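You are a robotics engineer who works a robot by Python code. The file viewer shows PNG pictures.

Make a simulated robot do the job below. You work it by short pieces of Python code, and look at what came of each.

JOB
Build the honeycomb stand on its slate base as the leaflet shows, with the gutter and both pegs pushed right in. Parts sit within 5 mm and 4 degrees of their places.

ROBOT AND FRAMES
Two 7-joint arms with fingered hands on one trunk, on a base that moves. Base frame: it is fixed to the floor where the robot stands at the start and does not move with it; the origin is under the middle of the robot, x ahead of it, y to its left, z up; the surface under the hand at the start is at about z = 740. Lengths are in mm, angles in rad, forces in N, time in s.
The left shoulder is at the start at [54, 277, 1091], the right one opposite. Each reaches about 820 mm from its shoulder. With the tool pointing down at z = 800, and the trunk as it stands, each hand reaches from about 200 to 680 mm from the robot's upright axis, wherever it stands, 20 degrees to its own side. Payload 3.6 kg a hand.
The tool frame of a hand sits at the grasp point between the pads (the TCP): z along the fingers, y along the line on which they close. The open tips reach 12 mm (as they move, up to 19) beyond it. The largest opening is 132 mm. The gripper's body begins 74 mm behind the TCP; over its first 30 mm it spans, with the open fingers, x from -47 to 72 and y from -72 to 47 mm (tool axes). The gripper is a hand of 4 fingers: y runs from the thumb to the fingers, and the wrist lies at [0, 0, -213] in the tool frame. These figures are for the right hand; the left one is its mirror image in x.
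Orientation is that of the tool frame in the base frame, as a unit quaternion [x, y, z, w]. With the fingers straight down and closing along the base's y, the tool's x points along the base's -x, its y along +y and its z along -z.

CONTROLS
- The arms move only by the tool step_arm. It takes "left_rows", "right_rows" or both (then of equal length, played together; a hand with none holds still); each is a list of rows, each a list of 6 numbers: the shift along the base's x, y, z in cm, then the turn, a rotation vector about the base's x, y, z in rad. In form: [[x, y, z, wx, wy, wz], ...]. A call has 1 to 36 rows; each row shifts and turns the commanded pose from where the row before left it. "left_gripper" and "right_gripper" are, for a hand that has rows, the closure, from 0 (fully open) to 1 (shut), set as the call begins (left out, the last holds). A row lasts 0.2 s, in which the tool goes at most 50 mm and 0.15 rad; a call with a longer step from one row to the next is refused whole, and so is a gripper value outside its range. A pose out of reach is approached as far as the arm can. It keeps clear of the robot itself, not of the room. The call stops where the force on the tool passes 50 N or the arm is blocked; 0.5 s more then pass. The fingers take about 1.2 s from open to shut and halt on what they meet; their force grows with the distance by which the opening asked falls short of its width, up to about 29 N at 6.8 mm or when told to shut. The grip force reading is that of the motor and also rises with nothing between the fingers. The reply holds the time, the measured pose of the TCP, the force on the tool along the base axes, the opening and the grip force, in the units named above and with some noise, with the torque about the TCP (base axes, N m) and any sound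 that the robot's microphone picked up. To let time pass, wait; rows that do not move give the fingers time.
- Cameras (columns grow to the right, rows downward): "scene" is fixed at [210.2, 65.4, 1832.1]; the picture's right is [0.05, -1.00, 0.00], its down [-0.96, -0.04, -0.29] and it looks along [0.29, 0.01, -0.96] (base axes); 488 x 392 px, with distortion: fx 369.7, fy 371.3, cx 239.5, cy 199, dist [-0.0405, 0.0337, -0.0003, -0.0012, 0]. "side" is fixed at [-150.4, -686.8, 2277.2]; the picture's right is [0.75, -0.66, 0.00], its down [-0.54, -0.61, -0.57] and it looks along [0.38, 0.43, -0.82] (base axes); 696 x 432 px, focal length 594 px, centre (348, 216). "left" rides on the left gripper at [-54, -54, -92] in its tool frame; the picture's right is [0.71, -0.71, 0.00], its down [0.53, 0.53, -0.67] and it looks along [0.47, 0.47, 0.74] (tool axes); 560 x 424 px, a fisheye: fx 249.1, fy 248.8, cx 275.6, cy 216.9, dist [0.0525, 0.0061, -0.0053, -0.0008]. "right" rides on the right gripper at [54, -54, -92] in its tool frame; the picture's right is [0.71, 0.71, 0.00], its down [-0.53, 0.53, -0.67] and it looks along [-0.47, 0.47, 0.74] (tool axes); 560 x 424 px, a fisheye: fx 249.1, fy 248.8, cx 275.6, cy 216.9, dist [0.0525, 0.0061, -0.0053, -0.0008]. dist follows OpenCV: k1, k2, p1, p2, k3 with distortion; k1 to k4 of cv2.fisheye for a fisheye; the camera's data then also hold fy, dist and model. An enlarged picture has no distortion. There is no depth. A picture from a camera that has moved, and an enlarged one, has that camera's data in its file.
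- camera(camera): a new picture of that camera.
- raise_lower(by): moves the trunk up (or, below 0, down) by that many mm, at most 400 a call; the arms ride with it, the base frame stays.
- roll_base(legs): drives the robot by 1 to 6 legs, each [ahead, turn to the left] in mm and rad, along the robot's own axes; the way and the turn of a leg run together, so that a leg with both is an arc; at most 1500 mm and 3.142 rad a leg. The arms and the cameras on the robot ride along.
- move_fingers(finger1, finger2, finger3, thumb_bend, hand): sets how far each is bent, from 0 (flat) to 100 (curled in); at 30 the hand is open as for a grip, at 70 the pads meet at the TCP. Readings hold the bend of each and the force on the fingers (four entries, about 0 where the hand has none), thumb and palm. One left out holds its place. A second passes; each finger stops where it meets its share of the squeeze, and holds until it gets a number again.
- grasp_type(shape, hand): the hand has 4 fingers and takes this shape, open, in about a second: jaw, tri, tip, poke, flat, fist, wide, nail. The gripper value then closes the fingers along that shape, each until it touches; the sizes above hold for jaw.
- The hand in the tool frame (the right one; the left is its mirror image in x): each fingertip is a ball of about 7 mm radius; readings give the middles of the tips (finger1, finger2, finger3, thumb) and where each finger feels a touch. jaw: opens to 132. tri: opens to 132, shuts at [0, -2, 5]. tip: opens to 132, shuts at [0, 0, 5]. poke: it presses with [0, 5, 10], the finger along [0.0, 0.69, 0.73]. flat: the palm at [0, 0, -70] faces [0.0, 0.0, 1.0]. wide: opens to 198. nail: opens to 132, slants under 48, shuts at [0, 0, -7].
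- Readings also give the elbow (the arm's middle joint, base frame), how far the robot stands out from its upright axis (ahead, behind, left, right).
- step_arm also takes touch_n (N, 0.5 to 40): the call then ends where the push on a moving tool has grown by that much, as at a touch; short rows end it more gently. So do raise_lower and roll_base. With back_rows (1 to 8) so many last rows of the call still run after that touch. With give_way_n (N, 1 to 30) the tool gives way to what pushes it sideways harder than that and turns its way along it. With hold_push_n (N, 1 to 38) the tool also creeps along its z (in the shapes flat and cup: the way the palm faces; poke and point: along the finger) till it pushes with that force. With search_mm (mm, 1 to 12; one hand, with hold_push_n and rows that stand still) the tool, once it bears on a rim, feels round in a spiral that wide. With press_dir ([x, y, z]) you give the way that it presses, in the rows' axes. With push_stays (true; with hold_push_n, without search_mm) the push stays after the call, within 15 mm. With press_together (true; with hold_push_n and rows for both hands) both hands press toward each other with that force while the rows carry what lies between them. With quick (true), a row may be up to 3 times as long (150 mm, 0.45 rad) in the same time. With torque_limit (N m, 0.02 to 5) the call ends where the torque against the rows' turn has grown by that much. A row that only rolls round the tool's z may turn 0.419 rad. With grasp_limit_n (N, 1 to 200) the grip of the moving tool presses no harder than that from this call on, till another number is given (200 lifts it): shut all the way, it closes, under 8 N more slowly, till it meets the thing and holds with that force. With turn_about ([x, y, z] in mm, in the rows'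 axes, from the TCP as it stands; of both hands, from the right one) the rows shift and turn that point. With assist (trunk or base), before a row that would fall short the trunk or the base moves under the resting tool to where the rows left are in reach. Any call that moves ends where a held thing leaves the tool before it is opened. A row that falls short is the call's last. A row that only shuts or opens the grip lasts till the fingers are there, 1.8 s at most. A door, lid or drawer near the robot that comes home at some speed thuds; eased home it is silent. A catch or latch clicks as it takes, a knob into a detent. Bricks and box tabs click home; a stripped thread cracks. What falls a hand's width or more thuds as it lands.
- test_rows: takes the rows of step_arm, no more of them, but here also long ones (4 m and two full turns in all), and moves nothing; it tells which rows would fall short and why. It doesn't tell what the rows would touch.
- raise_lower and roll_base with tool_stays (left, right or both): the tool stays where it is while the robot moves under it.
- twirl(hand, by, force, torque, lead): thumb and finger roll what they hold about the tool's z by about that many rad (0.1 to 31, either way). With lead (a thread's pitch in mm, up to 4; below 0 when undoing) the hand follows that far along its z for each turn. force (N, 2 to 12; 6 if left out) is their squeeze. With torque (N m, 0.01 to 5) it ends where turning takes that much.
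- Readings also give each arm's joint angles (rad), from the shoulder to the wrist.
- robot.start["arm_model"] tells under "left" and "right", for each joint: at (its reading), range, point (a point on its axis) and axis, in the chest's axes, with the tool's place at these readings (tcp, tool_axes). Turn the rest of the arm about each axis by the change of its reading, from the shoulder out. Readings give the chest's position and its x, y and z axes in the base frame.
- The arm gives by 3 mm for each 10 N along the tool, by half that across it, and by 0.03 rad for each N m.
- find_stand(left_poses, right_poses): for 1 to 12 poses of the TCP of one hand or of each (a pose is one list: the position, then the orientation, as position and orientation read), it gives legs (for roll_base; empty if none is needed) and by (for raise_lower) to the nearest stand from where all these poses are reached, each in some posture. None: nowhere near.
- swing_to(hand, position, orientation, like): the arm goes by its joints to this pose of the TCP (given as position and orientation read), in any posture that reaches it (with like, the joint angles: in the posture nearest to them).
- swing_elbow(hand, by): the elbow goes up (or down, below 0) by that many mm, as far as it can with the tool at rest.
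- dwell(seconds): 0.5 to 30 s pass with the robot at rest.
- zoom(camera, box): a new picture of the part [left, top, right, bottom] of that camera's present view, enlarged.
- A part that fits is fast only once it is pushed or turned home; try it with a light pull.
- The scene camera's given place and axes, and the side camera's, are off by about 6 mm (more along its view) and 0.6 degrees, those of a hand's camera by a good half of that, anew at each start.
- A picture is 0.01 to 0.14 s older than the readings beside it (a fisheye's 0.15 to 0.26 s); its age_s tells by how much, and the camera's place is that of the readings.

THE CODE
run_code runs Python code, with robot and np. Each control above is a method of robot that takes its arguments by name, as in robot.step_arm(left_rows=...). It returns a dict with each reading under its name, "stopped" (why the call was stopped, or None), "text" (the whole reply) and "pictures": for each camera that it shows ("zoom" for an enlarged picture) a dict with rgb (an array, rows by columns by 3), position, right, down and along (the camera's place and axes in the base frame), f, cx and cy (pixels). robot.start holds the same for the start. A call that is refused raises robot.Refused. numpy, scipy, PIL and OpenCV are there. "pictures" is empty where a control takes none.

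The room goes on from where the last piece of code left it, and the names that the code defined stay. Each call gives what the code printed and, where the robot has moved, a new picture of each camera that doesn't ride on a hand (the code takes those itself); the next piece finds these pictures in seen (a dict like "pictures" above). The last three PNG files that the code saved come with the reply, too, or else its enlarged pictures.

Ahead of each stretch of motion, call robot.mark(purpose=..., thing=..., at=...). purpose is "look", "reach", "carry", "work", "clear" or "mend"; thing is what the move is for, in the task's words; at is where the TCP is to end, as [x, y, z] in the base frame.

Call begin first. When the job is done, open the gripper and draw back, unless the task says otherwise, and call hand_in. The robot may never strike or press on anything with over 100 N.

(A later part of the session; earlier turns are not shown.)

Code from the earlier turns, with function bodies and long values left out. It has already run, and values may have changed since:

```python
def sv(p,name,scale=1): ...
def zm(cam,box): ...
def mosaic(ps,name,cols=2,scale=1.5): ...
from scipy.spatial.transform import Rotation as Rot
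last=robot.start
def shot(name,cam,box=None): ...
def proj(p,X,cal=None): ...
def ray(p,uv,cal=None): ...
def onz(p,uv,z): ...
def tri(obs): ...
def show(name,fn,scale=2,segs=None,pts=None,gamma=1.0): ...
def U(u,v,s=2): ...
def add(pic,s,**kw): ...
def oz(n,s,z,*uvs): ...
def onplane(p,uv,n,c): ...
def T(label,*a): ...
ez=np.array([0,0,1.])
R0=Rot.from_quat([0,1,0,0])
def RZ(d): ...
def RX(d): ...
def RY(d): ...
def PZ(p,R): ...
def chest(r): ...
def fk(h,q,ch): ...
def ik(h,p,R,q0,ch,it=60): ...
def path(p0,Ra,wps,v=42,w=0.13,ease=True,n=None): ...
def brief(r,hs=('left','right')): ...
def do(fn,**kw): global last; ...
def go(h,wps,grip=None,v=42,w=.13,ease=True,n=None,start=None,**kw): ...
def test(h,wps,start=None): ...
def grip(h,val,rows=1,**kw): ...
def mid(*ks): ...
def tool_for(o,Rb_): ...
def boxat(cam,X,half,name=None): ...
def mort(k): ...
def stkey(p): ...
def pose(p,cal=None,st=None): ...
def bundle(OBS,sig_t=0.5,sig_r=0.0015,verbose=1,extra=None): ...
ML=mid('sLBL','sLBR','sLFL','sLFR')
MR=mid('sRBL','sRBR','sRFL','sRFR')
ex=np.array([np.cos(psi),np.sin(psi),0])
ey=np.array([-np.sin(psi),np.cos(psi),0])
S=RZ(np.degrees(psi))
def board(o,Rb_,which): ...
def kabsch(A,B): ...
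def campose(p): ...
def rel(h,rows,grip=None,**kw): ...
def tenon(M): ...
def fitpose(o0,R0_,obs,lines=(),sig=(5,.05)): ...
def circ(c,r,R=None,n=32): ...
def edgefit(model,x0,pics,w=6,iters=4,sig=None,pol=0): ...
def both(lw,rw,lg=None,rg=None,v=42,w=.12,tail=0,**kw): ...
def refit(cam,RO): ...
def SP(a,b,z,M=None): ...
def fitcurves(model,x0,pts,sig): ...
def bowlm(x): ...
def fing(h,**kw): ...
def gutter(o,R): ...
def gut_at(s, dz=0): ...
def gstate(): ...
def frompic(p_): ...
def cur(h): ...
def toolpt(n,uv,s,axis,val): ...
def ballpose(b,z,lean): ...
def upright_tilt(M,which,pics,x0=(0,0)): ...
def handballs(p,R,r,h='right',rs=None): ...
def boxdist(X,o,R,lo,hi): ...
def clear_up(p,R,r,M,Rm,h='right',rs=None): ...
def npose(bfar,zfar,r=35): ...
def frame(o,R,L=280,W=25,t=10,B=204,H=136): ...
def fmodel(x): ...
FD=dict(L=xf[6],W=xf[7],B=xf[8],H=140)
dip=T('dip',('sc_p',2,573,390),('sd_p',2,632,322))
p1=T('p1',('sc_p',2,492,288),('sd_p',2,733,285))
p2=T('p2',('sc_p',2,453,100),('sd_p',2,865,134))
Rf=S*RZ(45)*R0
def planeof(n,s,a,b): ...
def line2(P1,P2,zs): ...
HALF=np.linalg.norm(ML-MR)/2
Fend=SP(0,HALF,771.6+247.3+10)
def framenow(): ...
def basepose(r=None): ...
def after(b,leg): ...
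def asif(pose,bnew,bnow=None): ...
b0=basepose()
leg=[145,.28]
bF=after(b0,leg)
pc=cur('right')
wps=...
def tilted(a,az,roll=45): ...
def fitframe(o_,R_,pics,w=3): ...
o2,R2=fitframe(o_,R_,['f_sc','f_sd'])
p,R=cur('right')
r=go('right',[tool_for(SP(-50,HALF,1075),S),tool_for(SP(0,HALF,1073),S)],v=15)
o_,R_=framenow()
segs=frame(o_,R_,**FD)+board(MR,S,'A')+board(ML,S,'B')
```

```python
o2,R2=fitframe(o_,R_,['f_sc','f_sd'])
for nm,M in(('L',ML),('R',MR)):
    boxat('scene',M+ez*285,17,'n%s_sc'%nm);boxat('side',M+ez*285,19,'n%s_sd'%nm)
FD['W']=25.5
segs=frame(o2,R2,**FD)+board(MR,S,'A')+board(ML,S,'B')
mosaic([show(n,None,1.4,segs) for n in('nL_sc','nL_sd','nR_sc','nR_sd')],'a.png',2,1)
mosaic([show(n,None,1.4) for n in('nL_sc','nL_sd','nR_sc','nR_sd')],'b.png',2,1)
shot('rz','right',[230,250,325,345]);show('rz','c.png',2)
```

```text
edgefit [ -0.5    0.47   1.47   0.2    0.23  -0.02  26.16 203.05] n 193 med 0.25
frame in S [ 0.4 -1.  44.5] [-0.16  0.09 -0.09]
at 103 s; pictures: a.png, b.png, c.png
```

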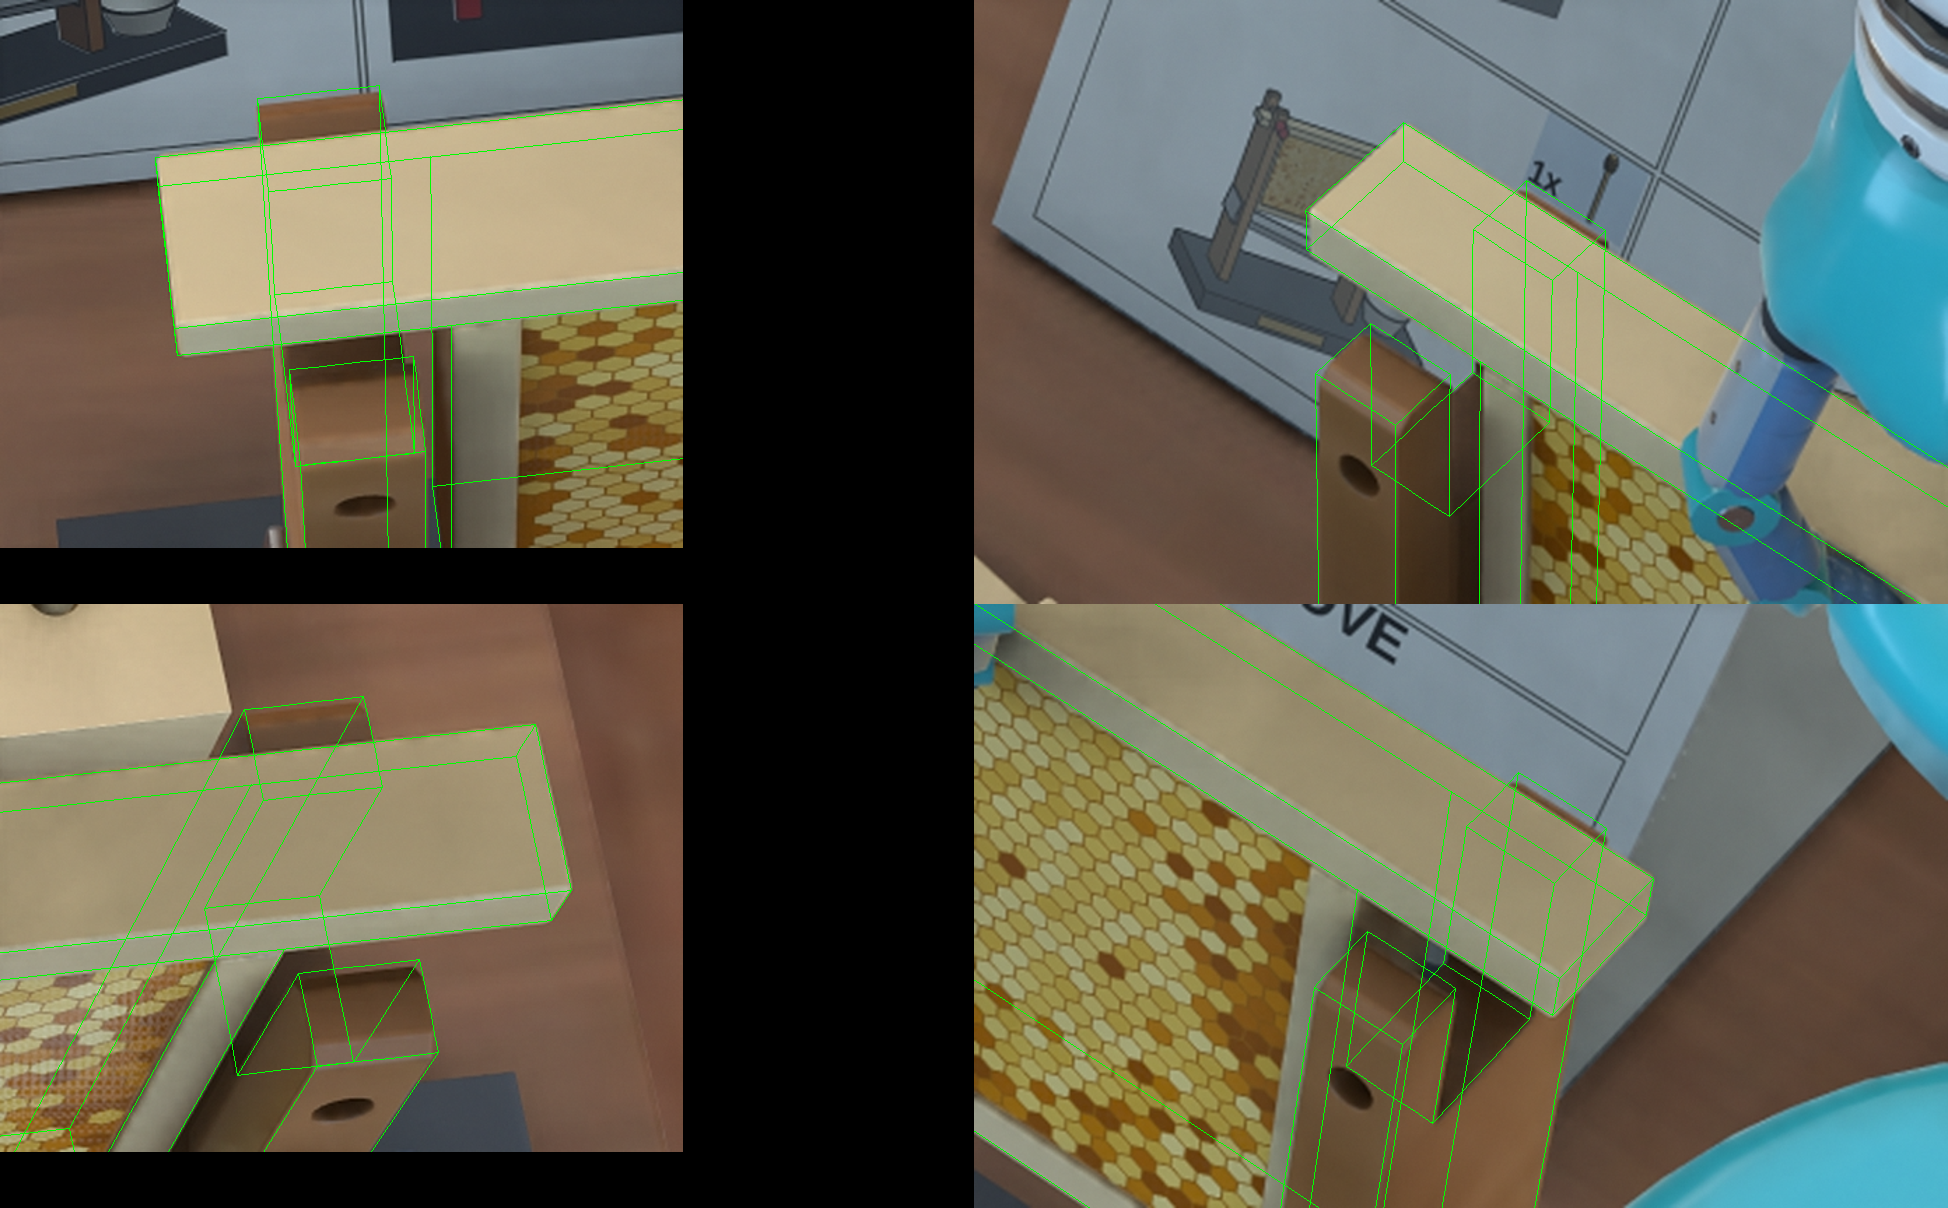

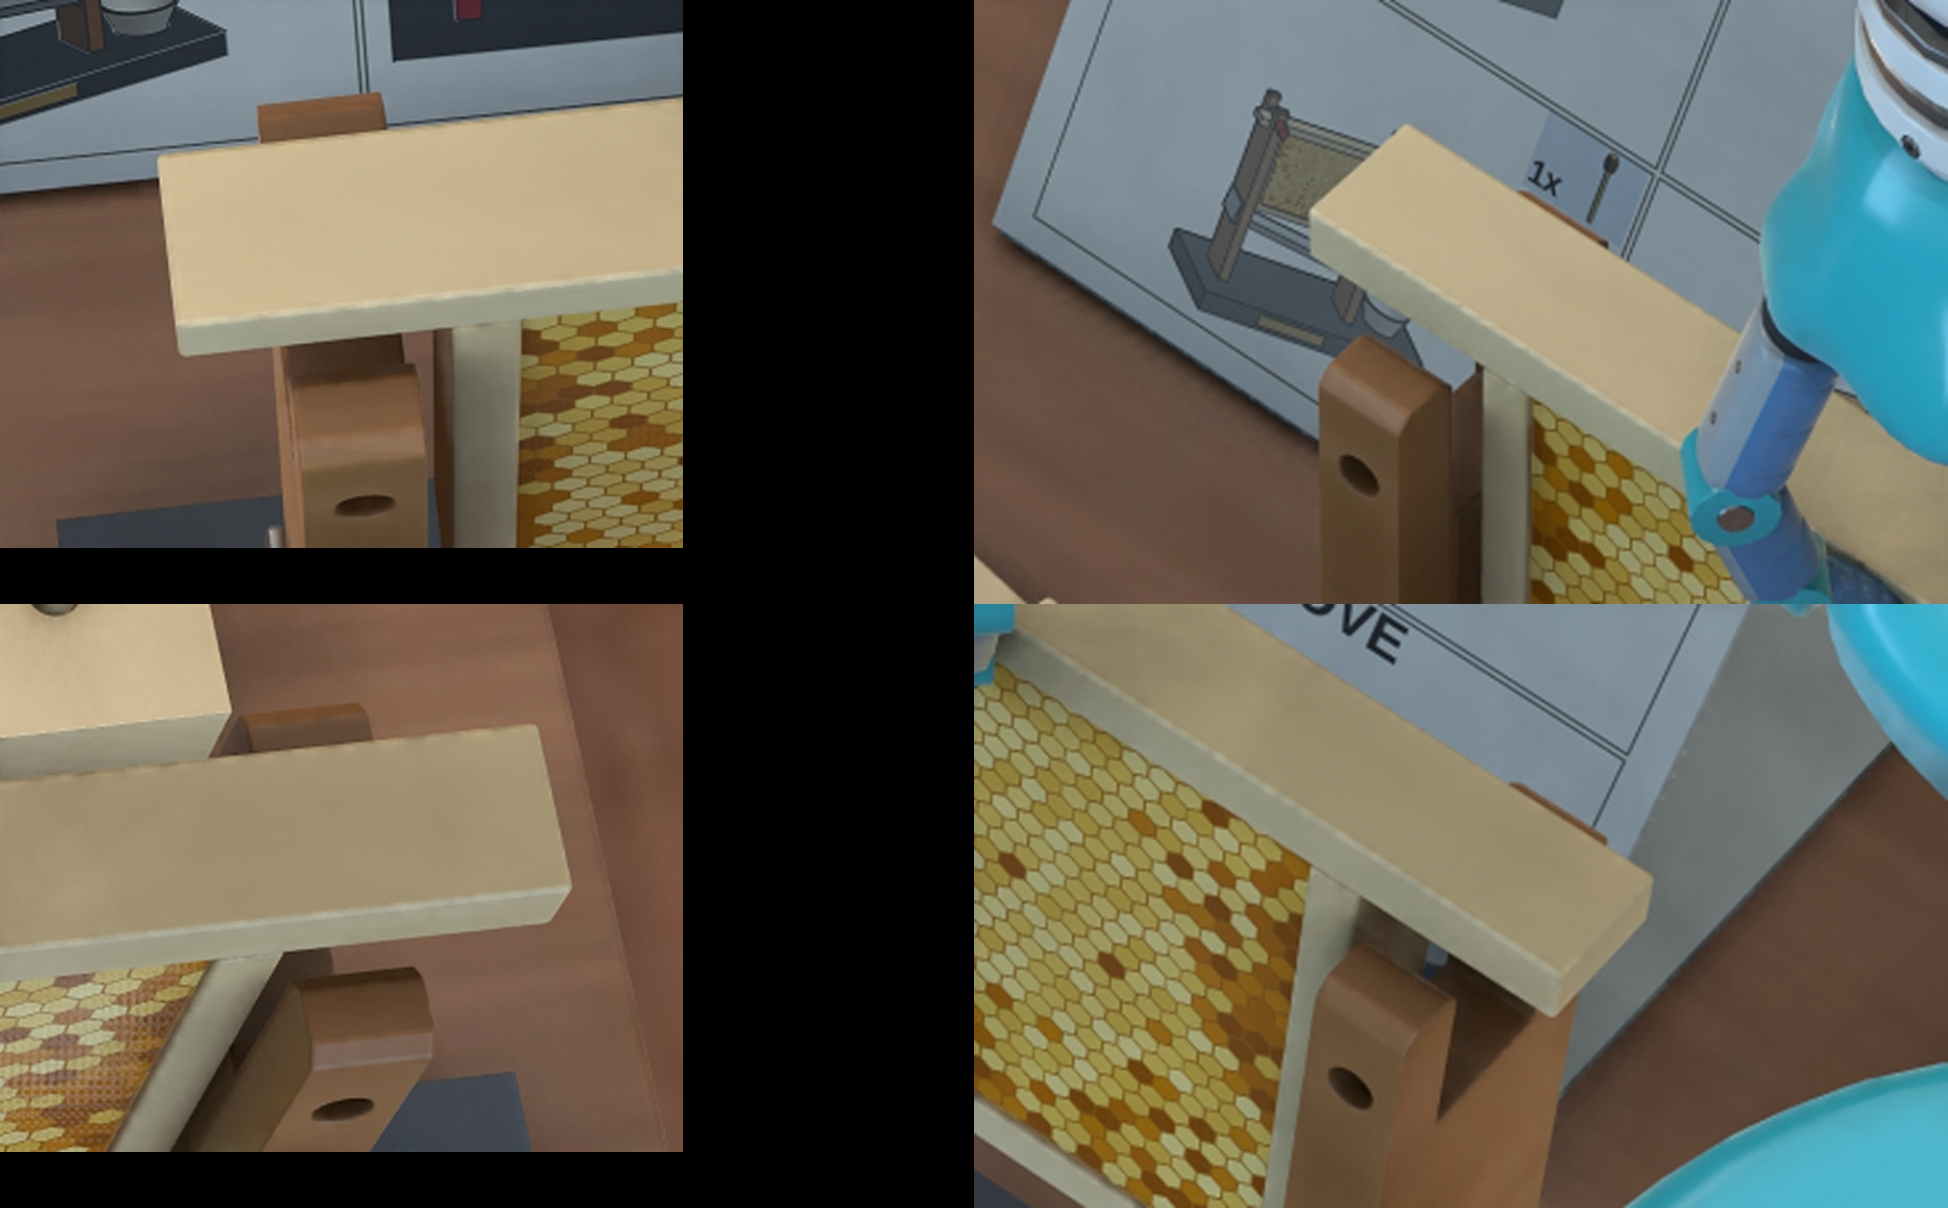

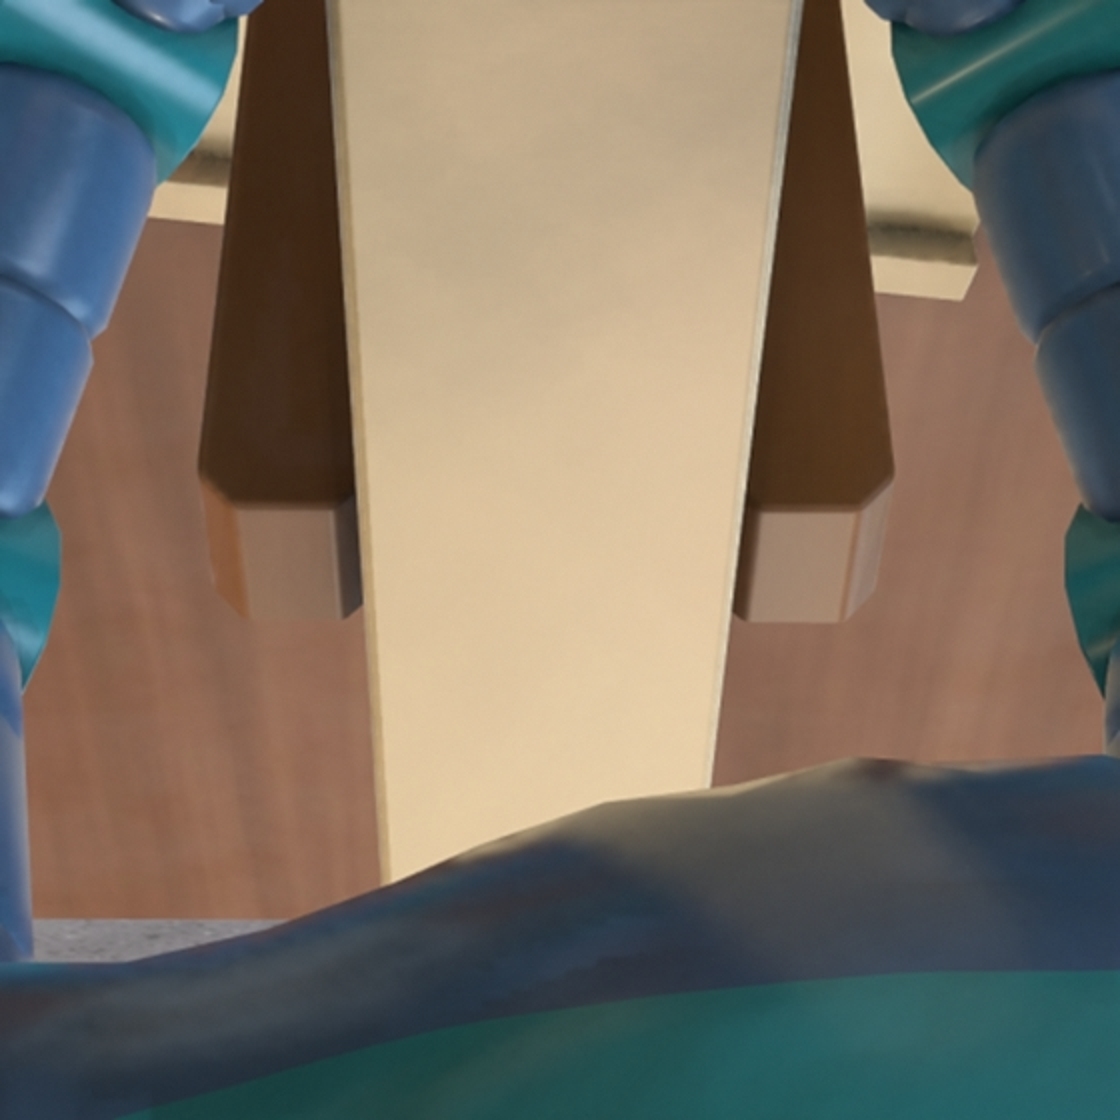

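```python
rows=[ey*.8-ez*4]+[-ez*5]*7+[-ez*3,-ez*2,-ez*2,-ez*1.5]
r=rel('right',rows,touch_n=5)
p,R=cur('right');o_,R_=framenow();print(S.inv().apply(o_-Fend),np.degrees((S.inv()*R_).as_rotvec()))
boxat('scene',o_-ez*40,62,'f_sc');boxat('side',o_-ez*50,70,'f_sd')
o2,R2=fitframe(o_,R_,['f_sc','f_sd'])
segs=frame(Fend,S,**FD)+board(MR,S,'A')+board(ML,S,'B')
show('f_sc','a.png',3,segs);show('f_sd','b.png',2.6,segs)
```

```text
t 106.0 stopped stopped in row 12 (right hand): the force on the tool changed by as much as was asked; the commanded pose now lies on the row's line, as far along as the tool got
right [553.6, -29.3, 1028.4] [-0.456  0.89  -0.008 -0.002] F [0.0, 0.1, -2.6] T [0.0, 0.02, 0.05] w 34.4 g 22.0
   q [1.813, 0.983, -1.182, 1.958, 1.969, -1.693, -0.829] elbow [560.0, -316.9, 1201.5]
[0.479 0.071 0.224] [-0.252 -0.103  0.012]
edgefit [ -1.46   0.98   1.44   0.21  -0.32  -0.06  26.98 202.03] n 201 med 0.27
frame in S [-1.   1.1  1.7] [-0.04 -0.43 -0.05]
at 106 s; pictures: scene, side, a.png, b.png
```

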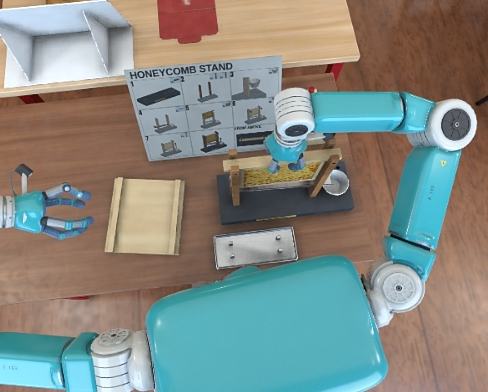

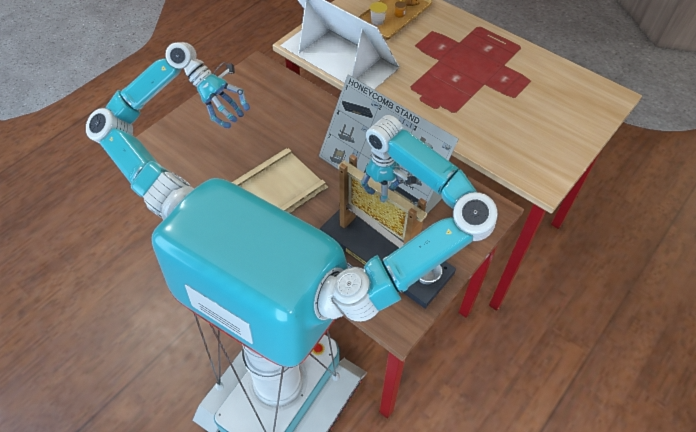

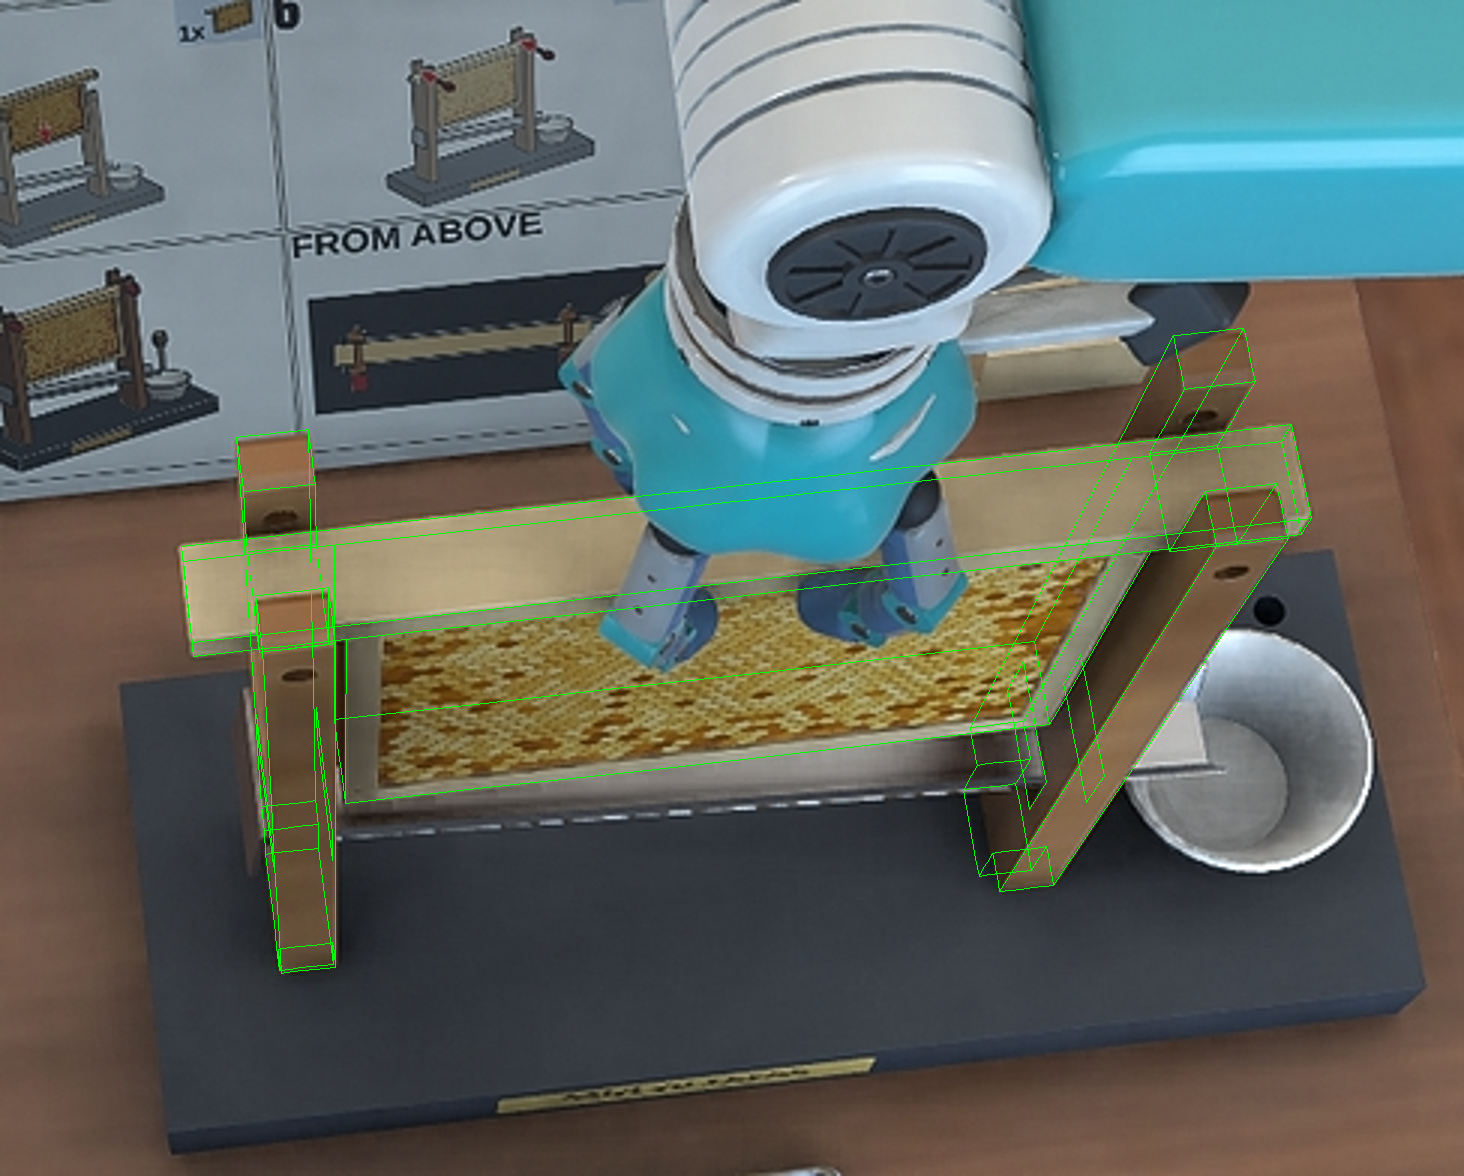

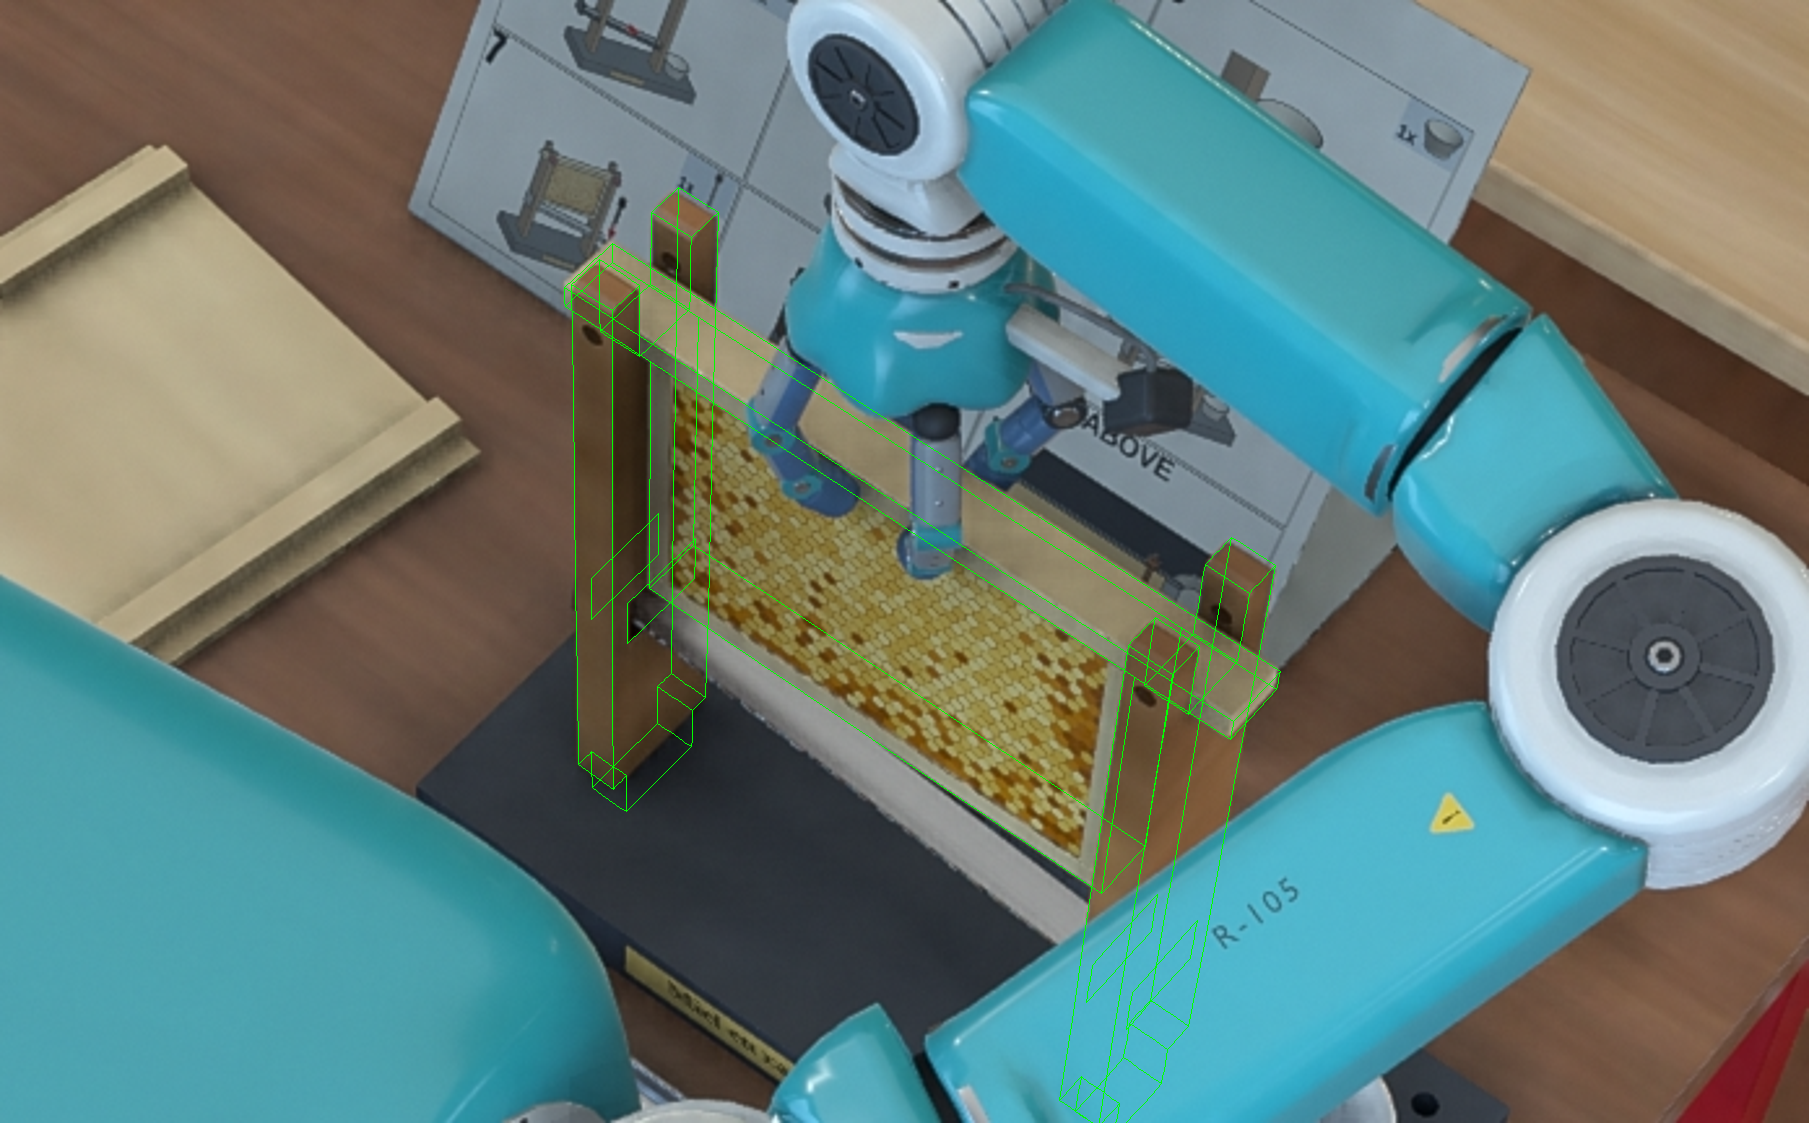

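```python
robot.mark(purpose='clear',thing='honeycomb frame',at=[float(v) for v in Fend+ez*35])
r=rel('right',[-ez*.6,[0,0,0],[0,0,0]],grip=.59)
print(r['right_finger forces'])
p,R=cur('right')
wp=[(p+ez*18,R),(p+ez*36+ex*8,Rf),(SP(95,85,1058),Rf),(SP(200,-10,975),Rf),(p1+ez*75,Rf),(p1+ez*28,Rf)]
rows,X,Q=path(p,R,wp,v=36);print([round(float(clear_up(X[i],Q[i],34,MR,S)),0) for i in range(len(X))])
test('right',wp+[(p1-ez*7,Rf)])
```

```text
t 108.0 stopped None
right [553.0, -30.1, 1027.5] [-0.455  0.891 -0.009 -0.002] F [-0.7, 0.6, -0.3] T [0.01, -0.01, -0.03] w 54.6 g 0.1
   q [1.812, 0.983, -1.182, 1.96, 1.965, -1.691, -0.827] elbow [561.9, -313.5, 1201.9]
[0.1, 0.1, 0.1, 0.0, 0.0, 0.1]
[60.0, 62.0, 70.0, 61.0, 50.0, 52.0, 61.0, 80.0, 102.0, 122.0, 141.0, 161.0, 168.0, 168.0, 168.0]
every row is in reach
right fingertips at the last pose, as now bent (base frame): [[801.0, -181.0, 815.0], [794.0, -133.0, 815.0], [841.0, -126.0, 815.0], [849.0, -173.0, 815.0]]
at 108 s; pictures: scene, side
```

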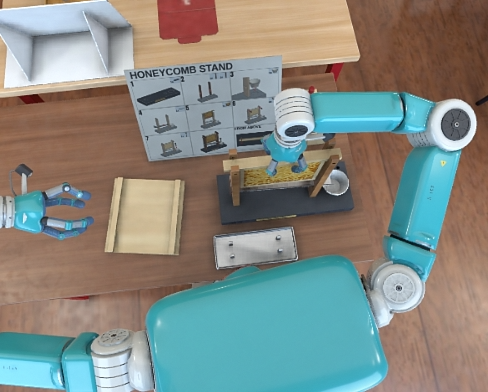

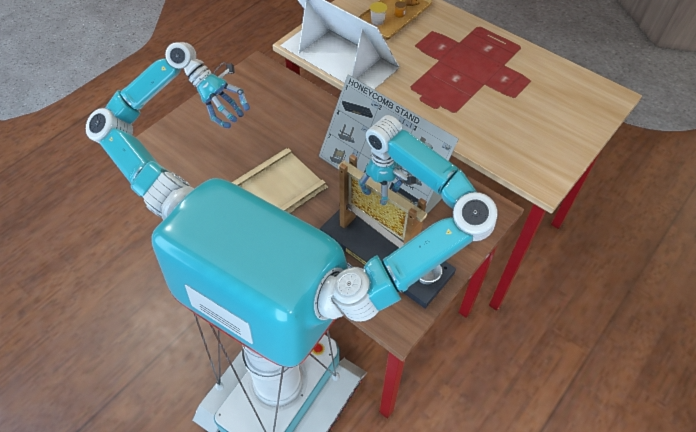

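```python
def clear_dip(p,R,r):
    C,Rr=handballs(p,R,r);q=np.c_[np.full(len(C),dip[0]),np.full(len(C),dip[1]),np.clip(C[:,2],776,dip[2]-10)];return float((np.linalg.norm(C-q,axis=1)-Rr-13).min())
wp=[(p+ez*18,R),(p+ez*36+ex*8,Rf),(SP(95,85,1058),Rf),(SP(205,-15,980),Rf),(p1+ez*80,Rf),(p1+ez*32,Rf)]
rows,X,Q=path(p,R,wp,v=36);print([round(clear_dip(X[i],Q[i],34)) for i in range(len(X))],clear_dip(p1-ez*7,Rf,27))
robot.mark(purpose='reach',thing='red peg',at=[float(v) for v in p1-ez*7])
r=go('right',wp,v=36)
def pegmodel(o,R,Lh=23,L=85,rh=9,rs=3.8):
    """o = centre of the head's end, R z = from the head to the tip"""
    s=[circ(o+R.apply([0,0,z]),r_,R,24) for z,r_ in((0,rh-1.5),(2,rh),(Lh,rh),(Lh,rs),(L,rs))]
    for k in range(4):
        c,s_=np.cos(k*np.pi/2),np.sin(k*np.pi/2);s.append(o+R.apply([(rs*c,rs*s_,Lh),(rs*c,rs*s_,L)]))
    return s
shot('r1','right');show('r1','c.png',2,pegmodel(p1,R0)+pegmodel(p2,R0))
boxat('scene',Fend-ez*40,62,'f_sc');boxat('side',p1,60,'p_sd')
segs=frame(Fend,S,**FD)+board(MR,S,'A')+board(ML,S,'B')
show('f_sc','a.png',3,segs);show('p_sd','b.png',2.6,pegmodel(p1,R0)+pegmodel(p2,R0))
```

```text
[244, 251, 261, 241, 216, 196, 172, 146, 121, 95, 71, 50, 32, 22, 21] 19.244568333696684
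t 111.8 stopped None
right [819.7, -152.8, 859.2] [-0.455  0.89   0.003  0.002] F [0.7, -0.1, -0.4] T [0.01, 0.0, -0.04] w 54.6 g 0.1
   q [1.463, 0.902, -1.318, 1.021, 1.648, -1.501, -1.82] elbow [578.0, -314.9, 1093.1]
at 112 s; pictures: scene, side, c.png, a.png, b.png
```

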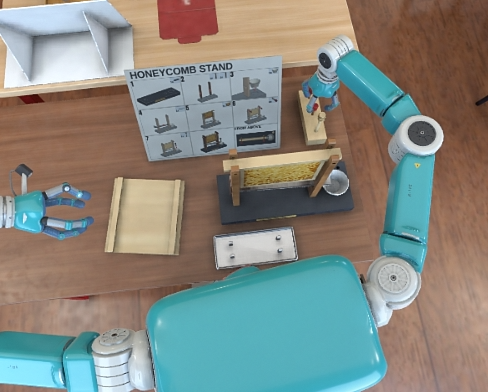

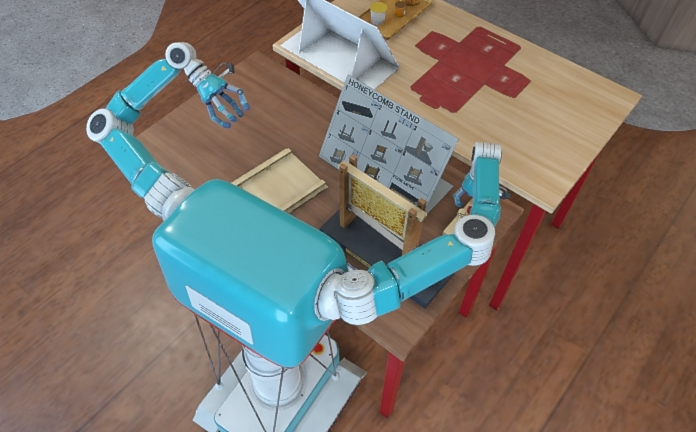

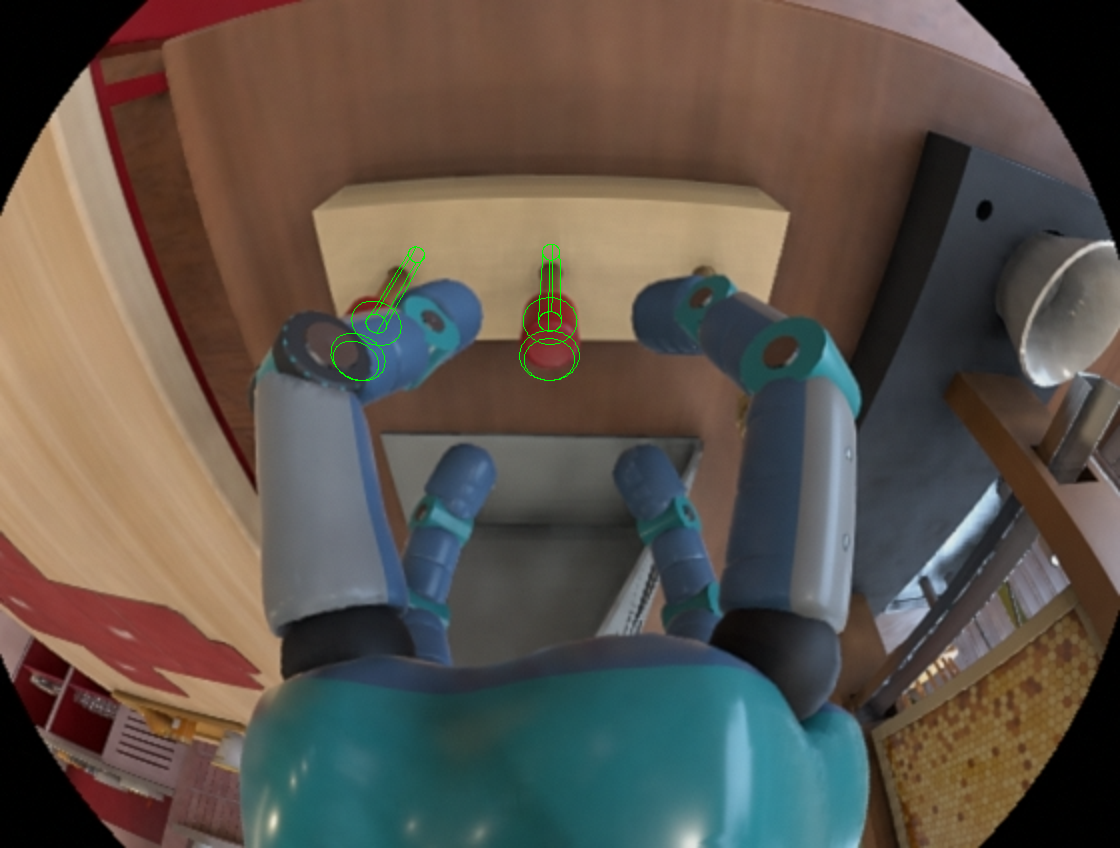

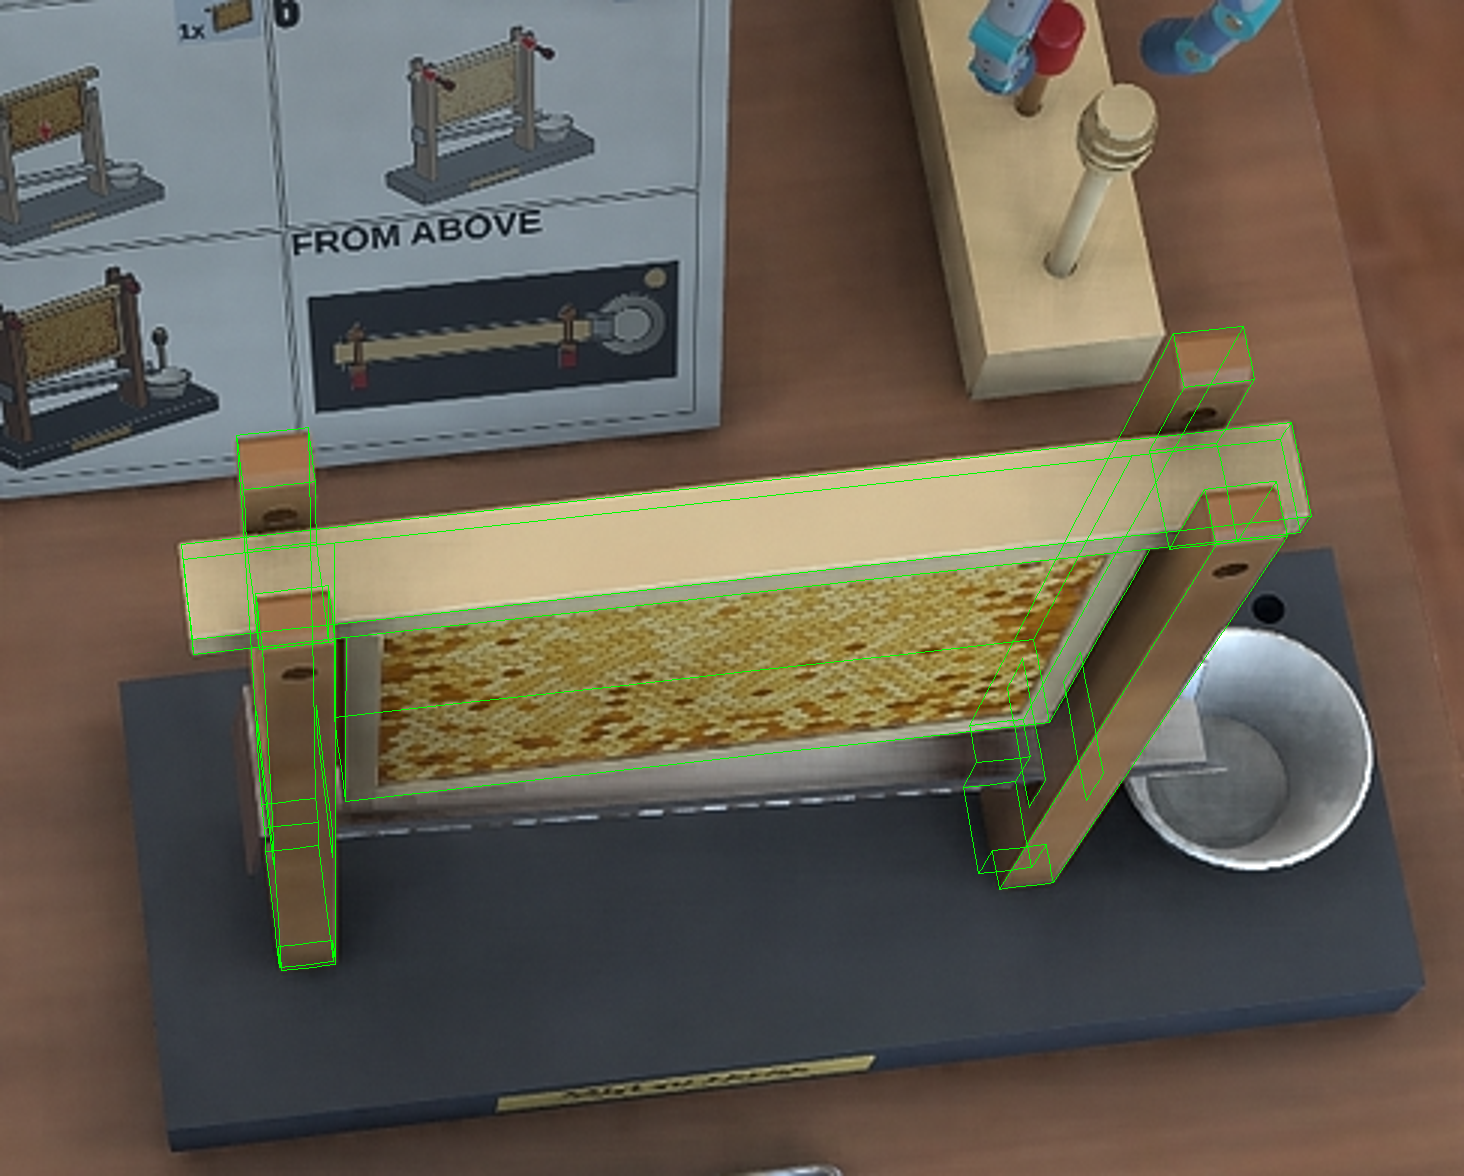

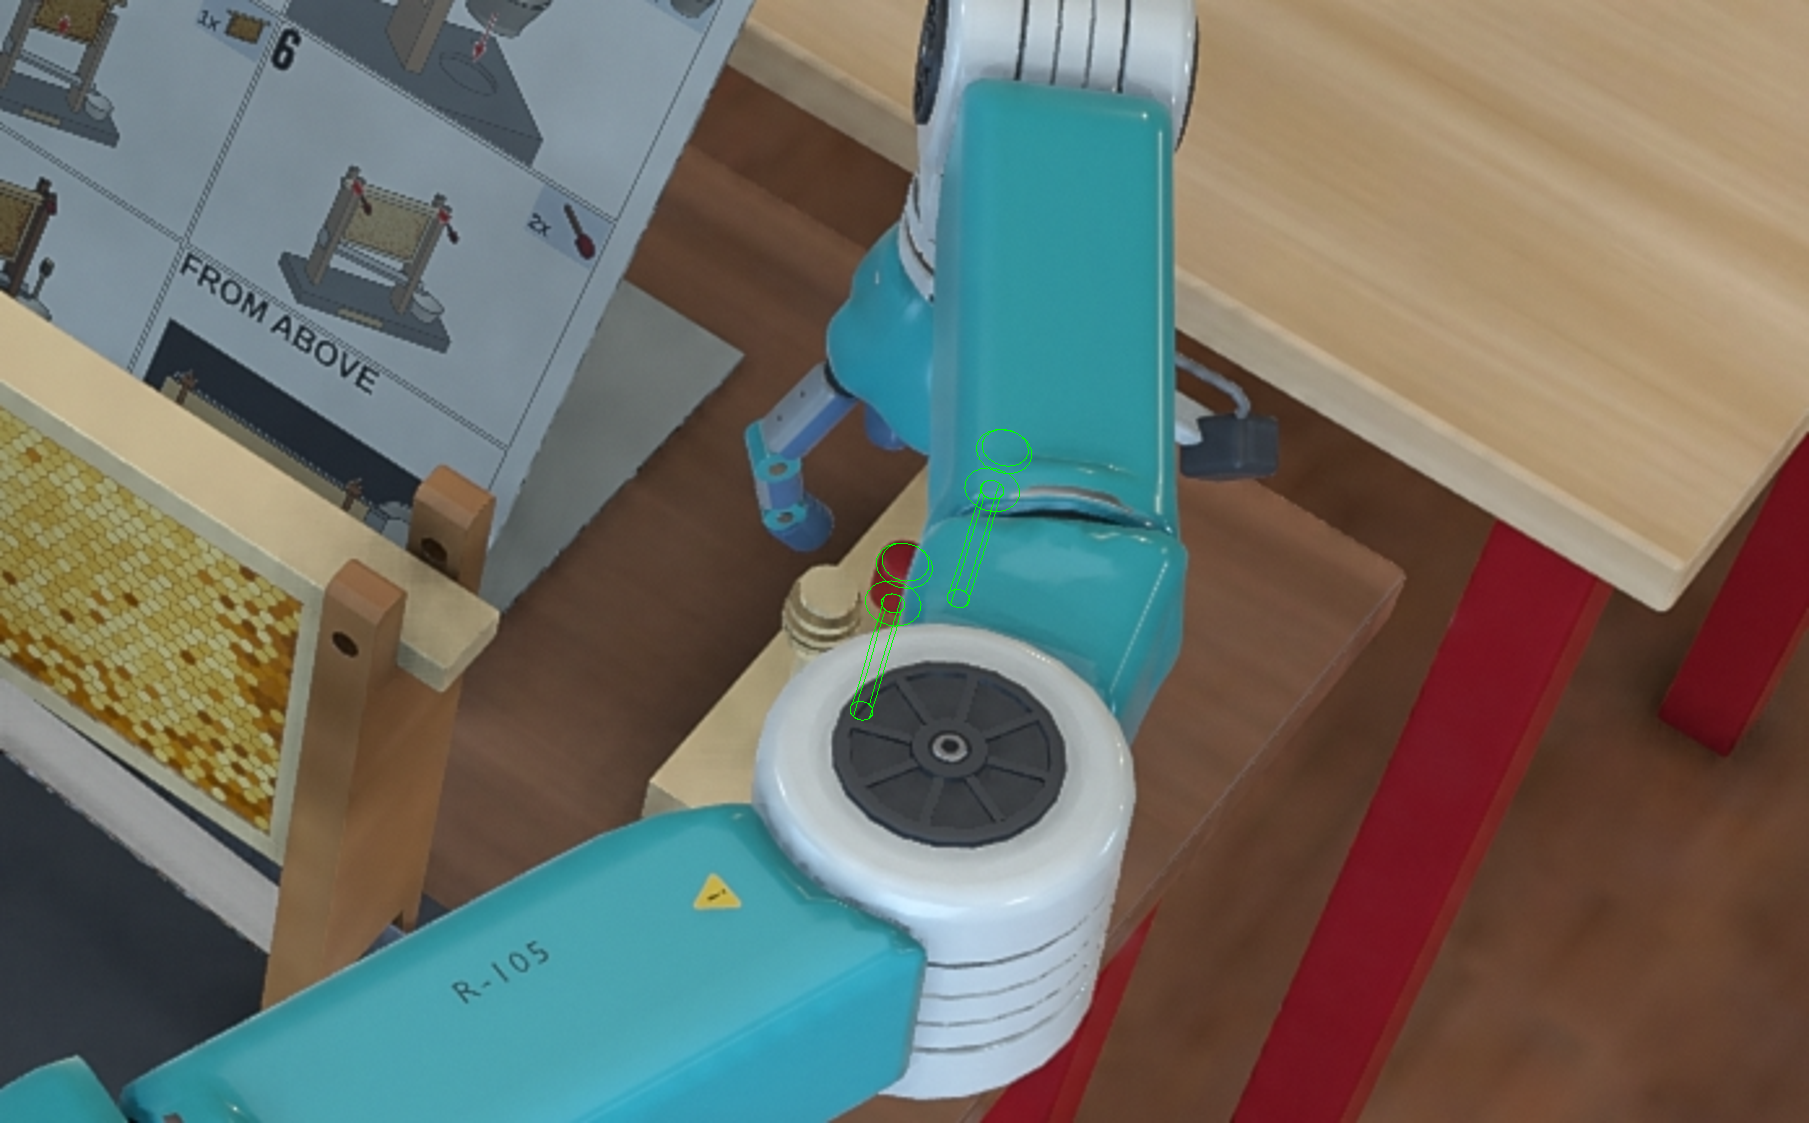

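```python
for nm,M in(('L',ML),('R',MR)):
    boxat('scene',M+ez*268,17,'n%s_sc'%nm);boxat('side',M+ez*268,19,'n%s_sd'%nm)
def holefit(M,pics):
    def m(x):
        out=[]
        for a,(dy,dz) in((-27.8,x[0:2]),(13.5,x[2:4])):
            t=np.linspace(0,2*np.pi,33);out.append(M+ex*a+np.outer(dy+x[4]*np.cos(t),ey)+np.outer(dz+x[4]*np.sin(t),ez))
        return out
    x=edgefit(m,[0,266,0,266,4.4],pics,w=6,sig=np.array([5,5,5,5,2]));return x,m(x)
hL,cL=holefit(ML,['nL_sc','nL_sd']);hR,cR=holefit(MR,['nR_sc','nR_sd'])
for n in('nL_sc','nL_sd'): holefit(ML,[n])
for n in('nR_sc','nR_sd'): holefit(MR,[n])
mosaic([show(n,None,1.4,cL+cR) for n in('nL_sc','nL_sd','nR_sc','nR_sd')],'a.png',2,1)
r=go('right',[(p1-ez*6.5,Rf)],grip=.70,v=16)
p,R=cur('right');tp=p+R.apply(r['right_fingertips']);print(S.inv().apply(tp-p1).round(1))
boxat('scene',p1,18,'p_sc1');show('p_sc1','b.png',2,pegmodel(p1,R0),tp)
shot('r1','right');show('r1','c.png',2,pegmodel(p1,R0)+pegmodel(p2,R0))
```

```text
edgefit [ -0.5  265.52  -0.34 266.09   4.25] n 132 med 0.65
edgefit [ -0.4  265.51  -0.53 265.99   4.25] n 129 med 0.57
edgefit [  0.05 266.13   0.06 266.69   4.22] n 66 med 0.34
edgefit [ -0.62 265.39  -0.72 265.85   4.26] n 66 med 0.26
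edgefit [  0.41 265.9    0.59 266.68   4.23] n 66 med 0.29
edgefit [ -0.59 265.5   -0.61 265.99   4.28] n 66 med 0.25
t 113.1 stopped None
right [823.6, -152.8, 821.2] [-0.452  0.892 -0.001 -0.001] F [-0.1, -0.2, 0.1] T [0.02, 0.01, 0.02] w 38.4 g 0.0
   q [1.41, 0.85, -1.323, 0.958, 1.616, -1.45, -1.838] elbow [578.6, -304.1, 1069.3]
[[-14.5 -17.4 -13. ]
 [-13.5  17.9 -12.8]
 [ 20.4  16.9 -12.4]
 [ 20.9 -17.2 -12.7]]
at 113 s; pictures: scene, side, a.png, b.png, c.png
```

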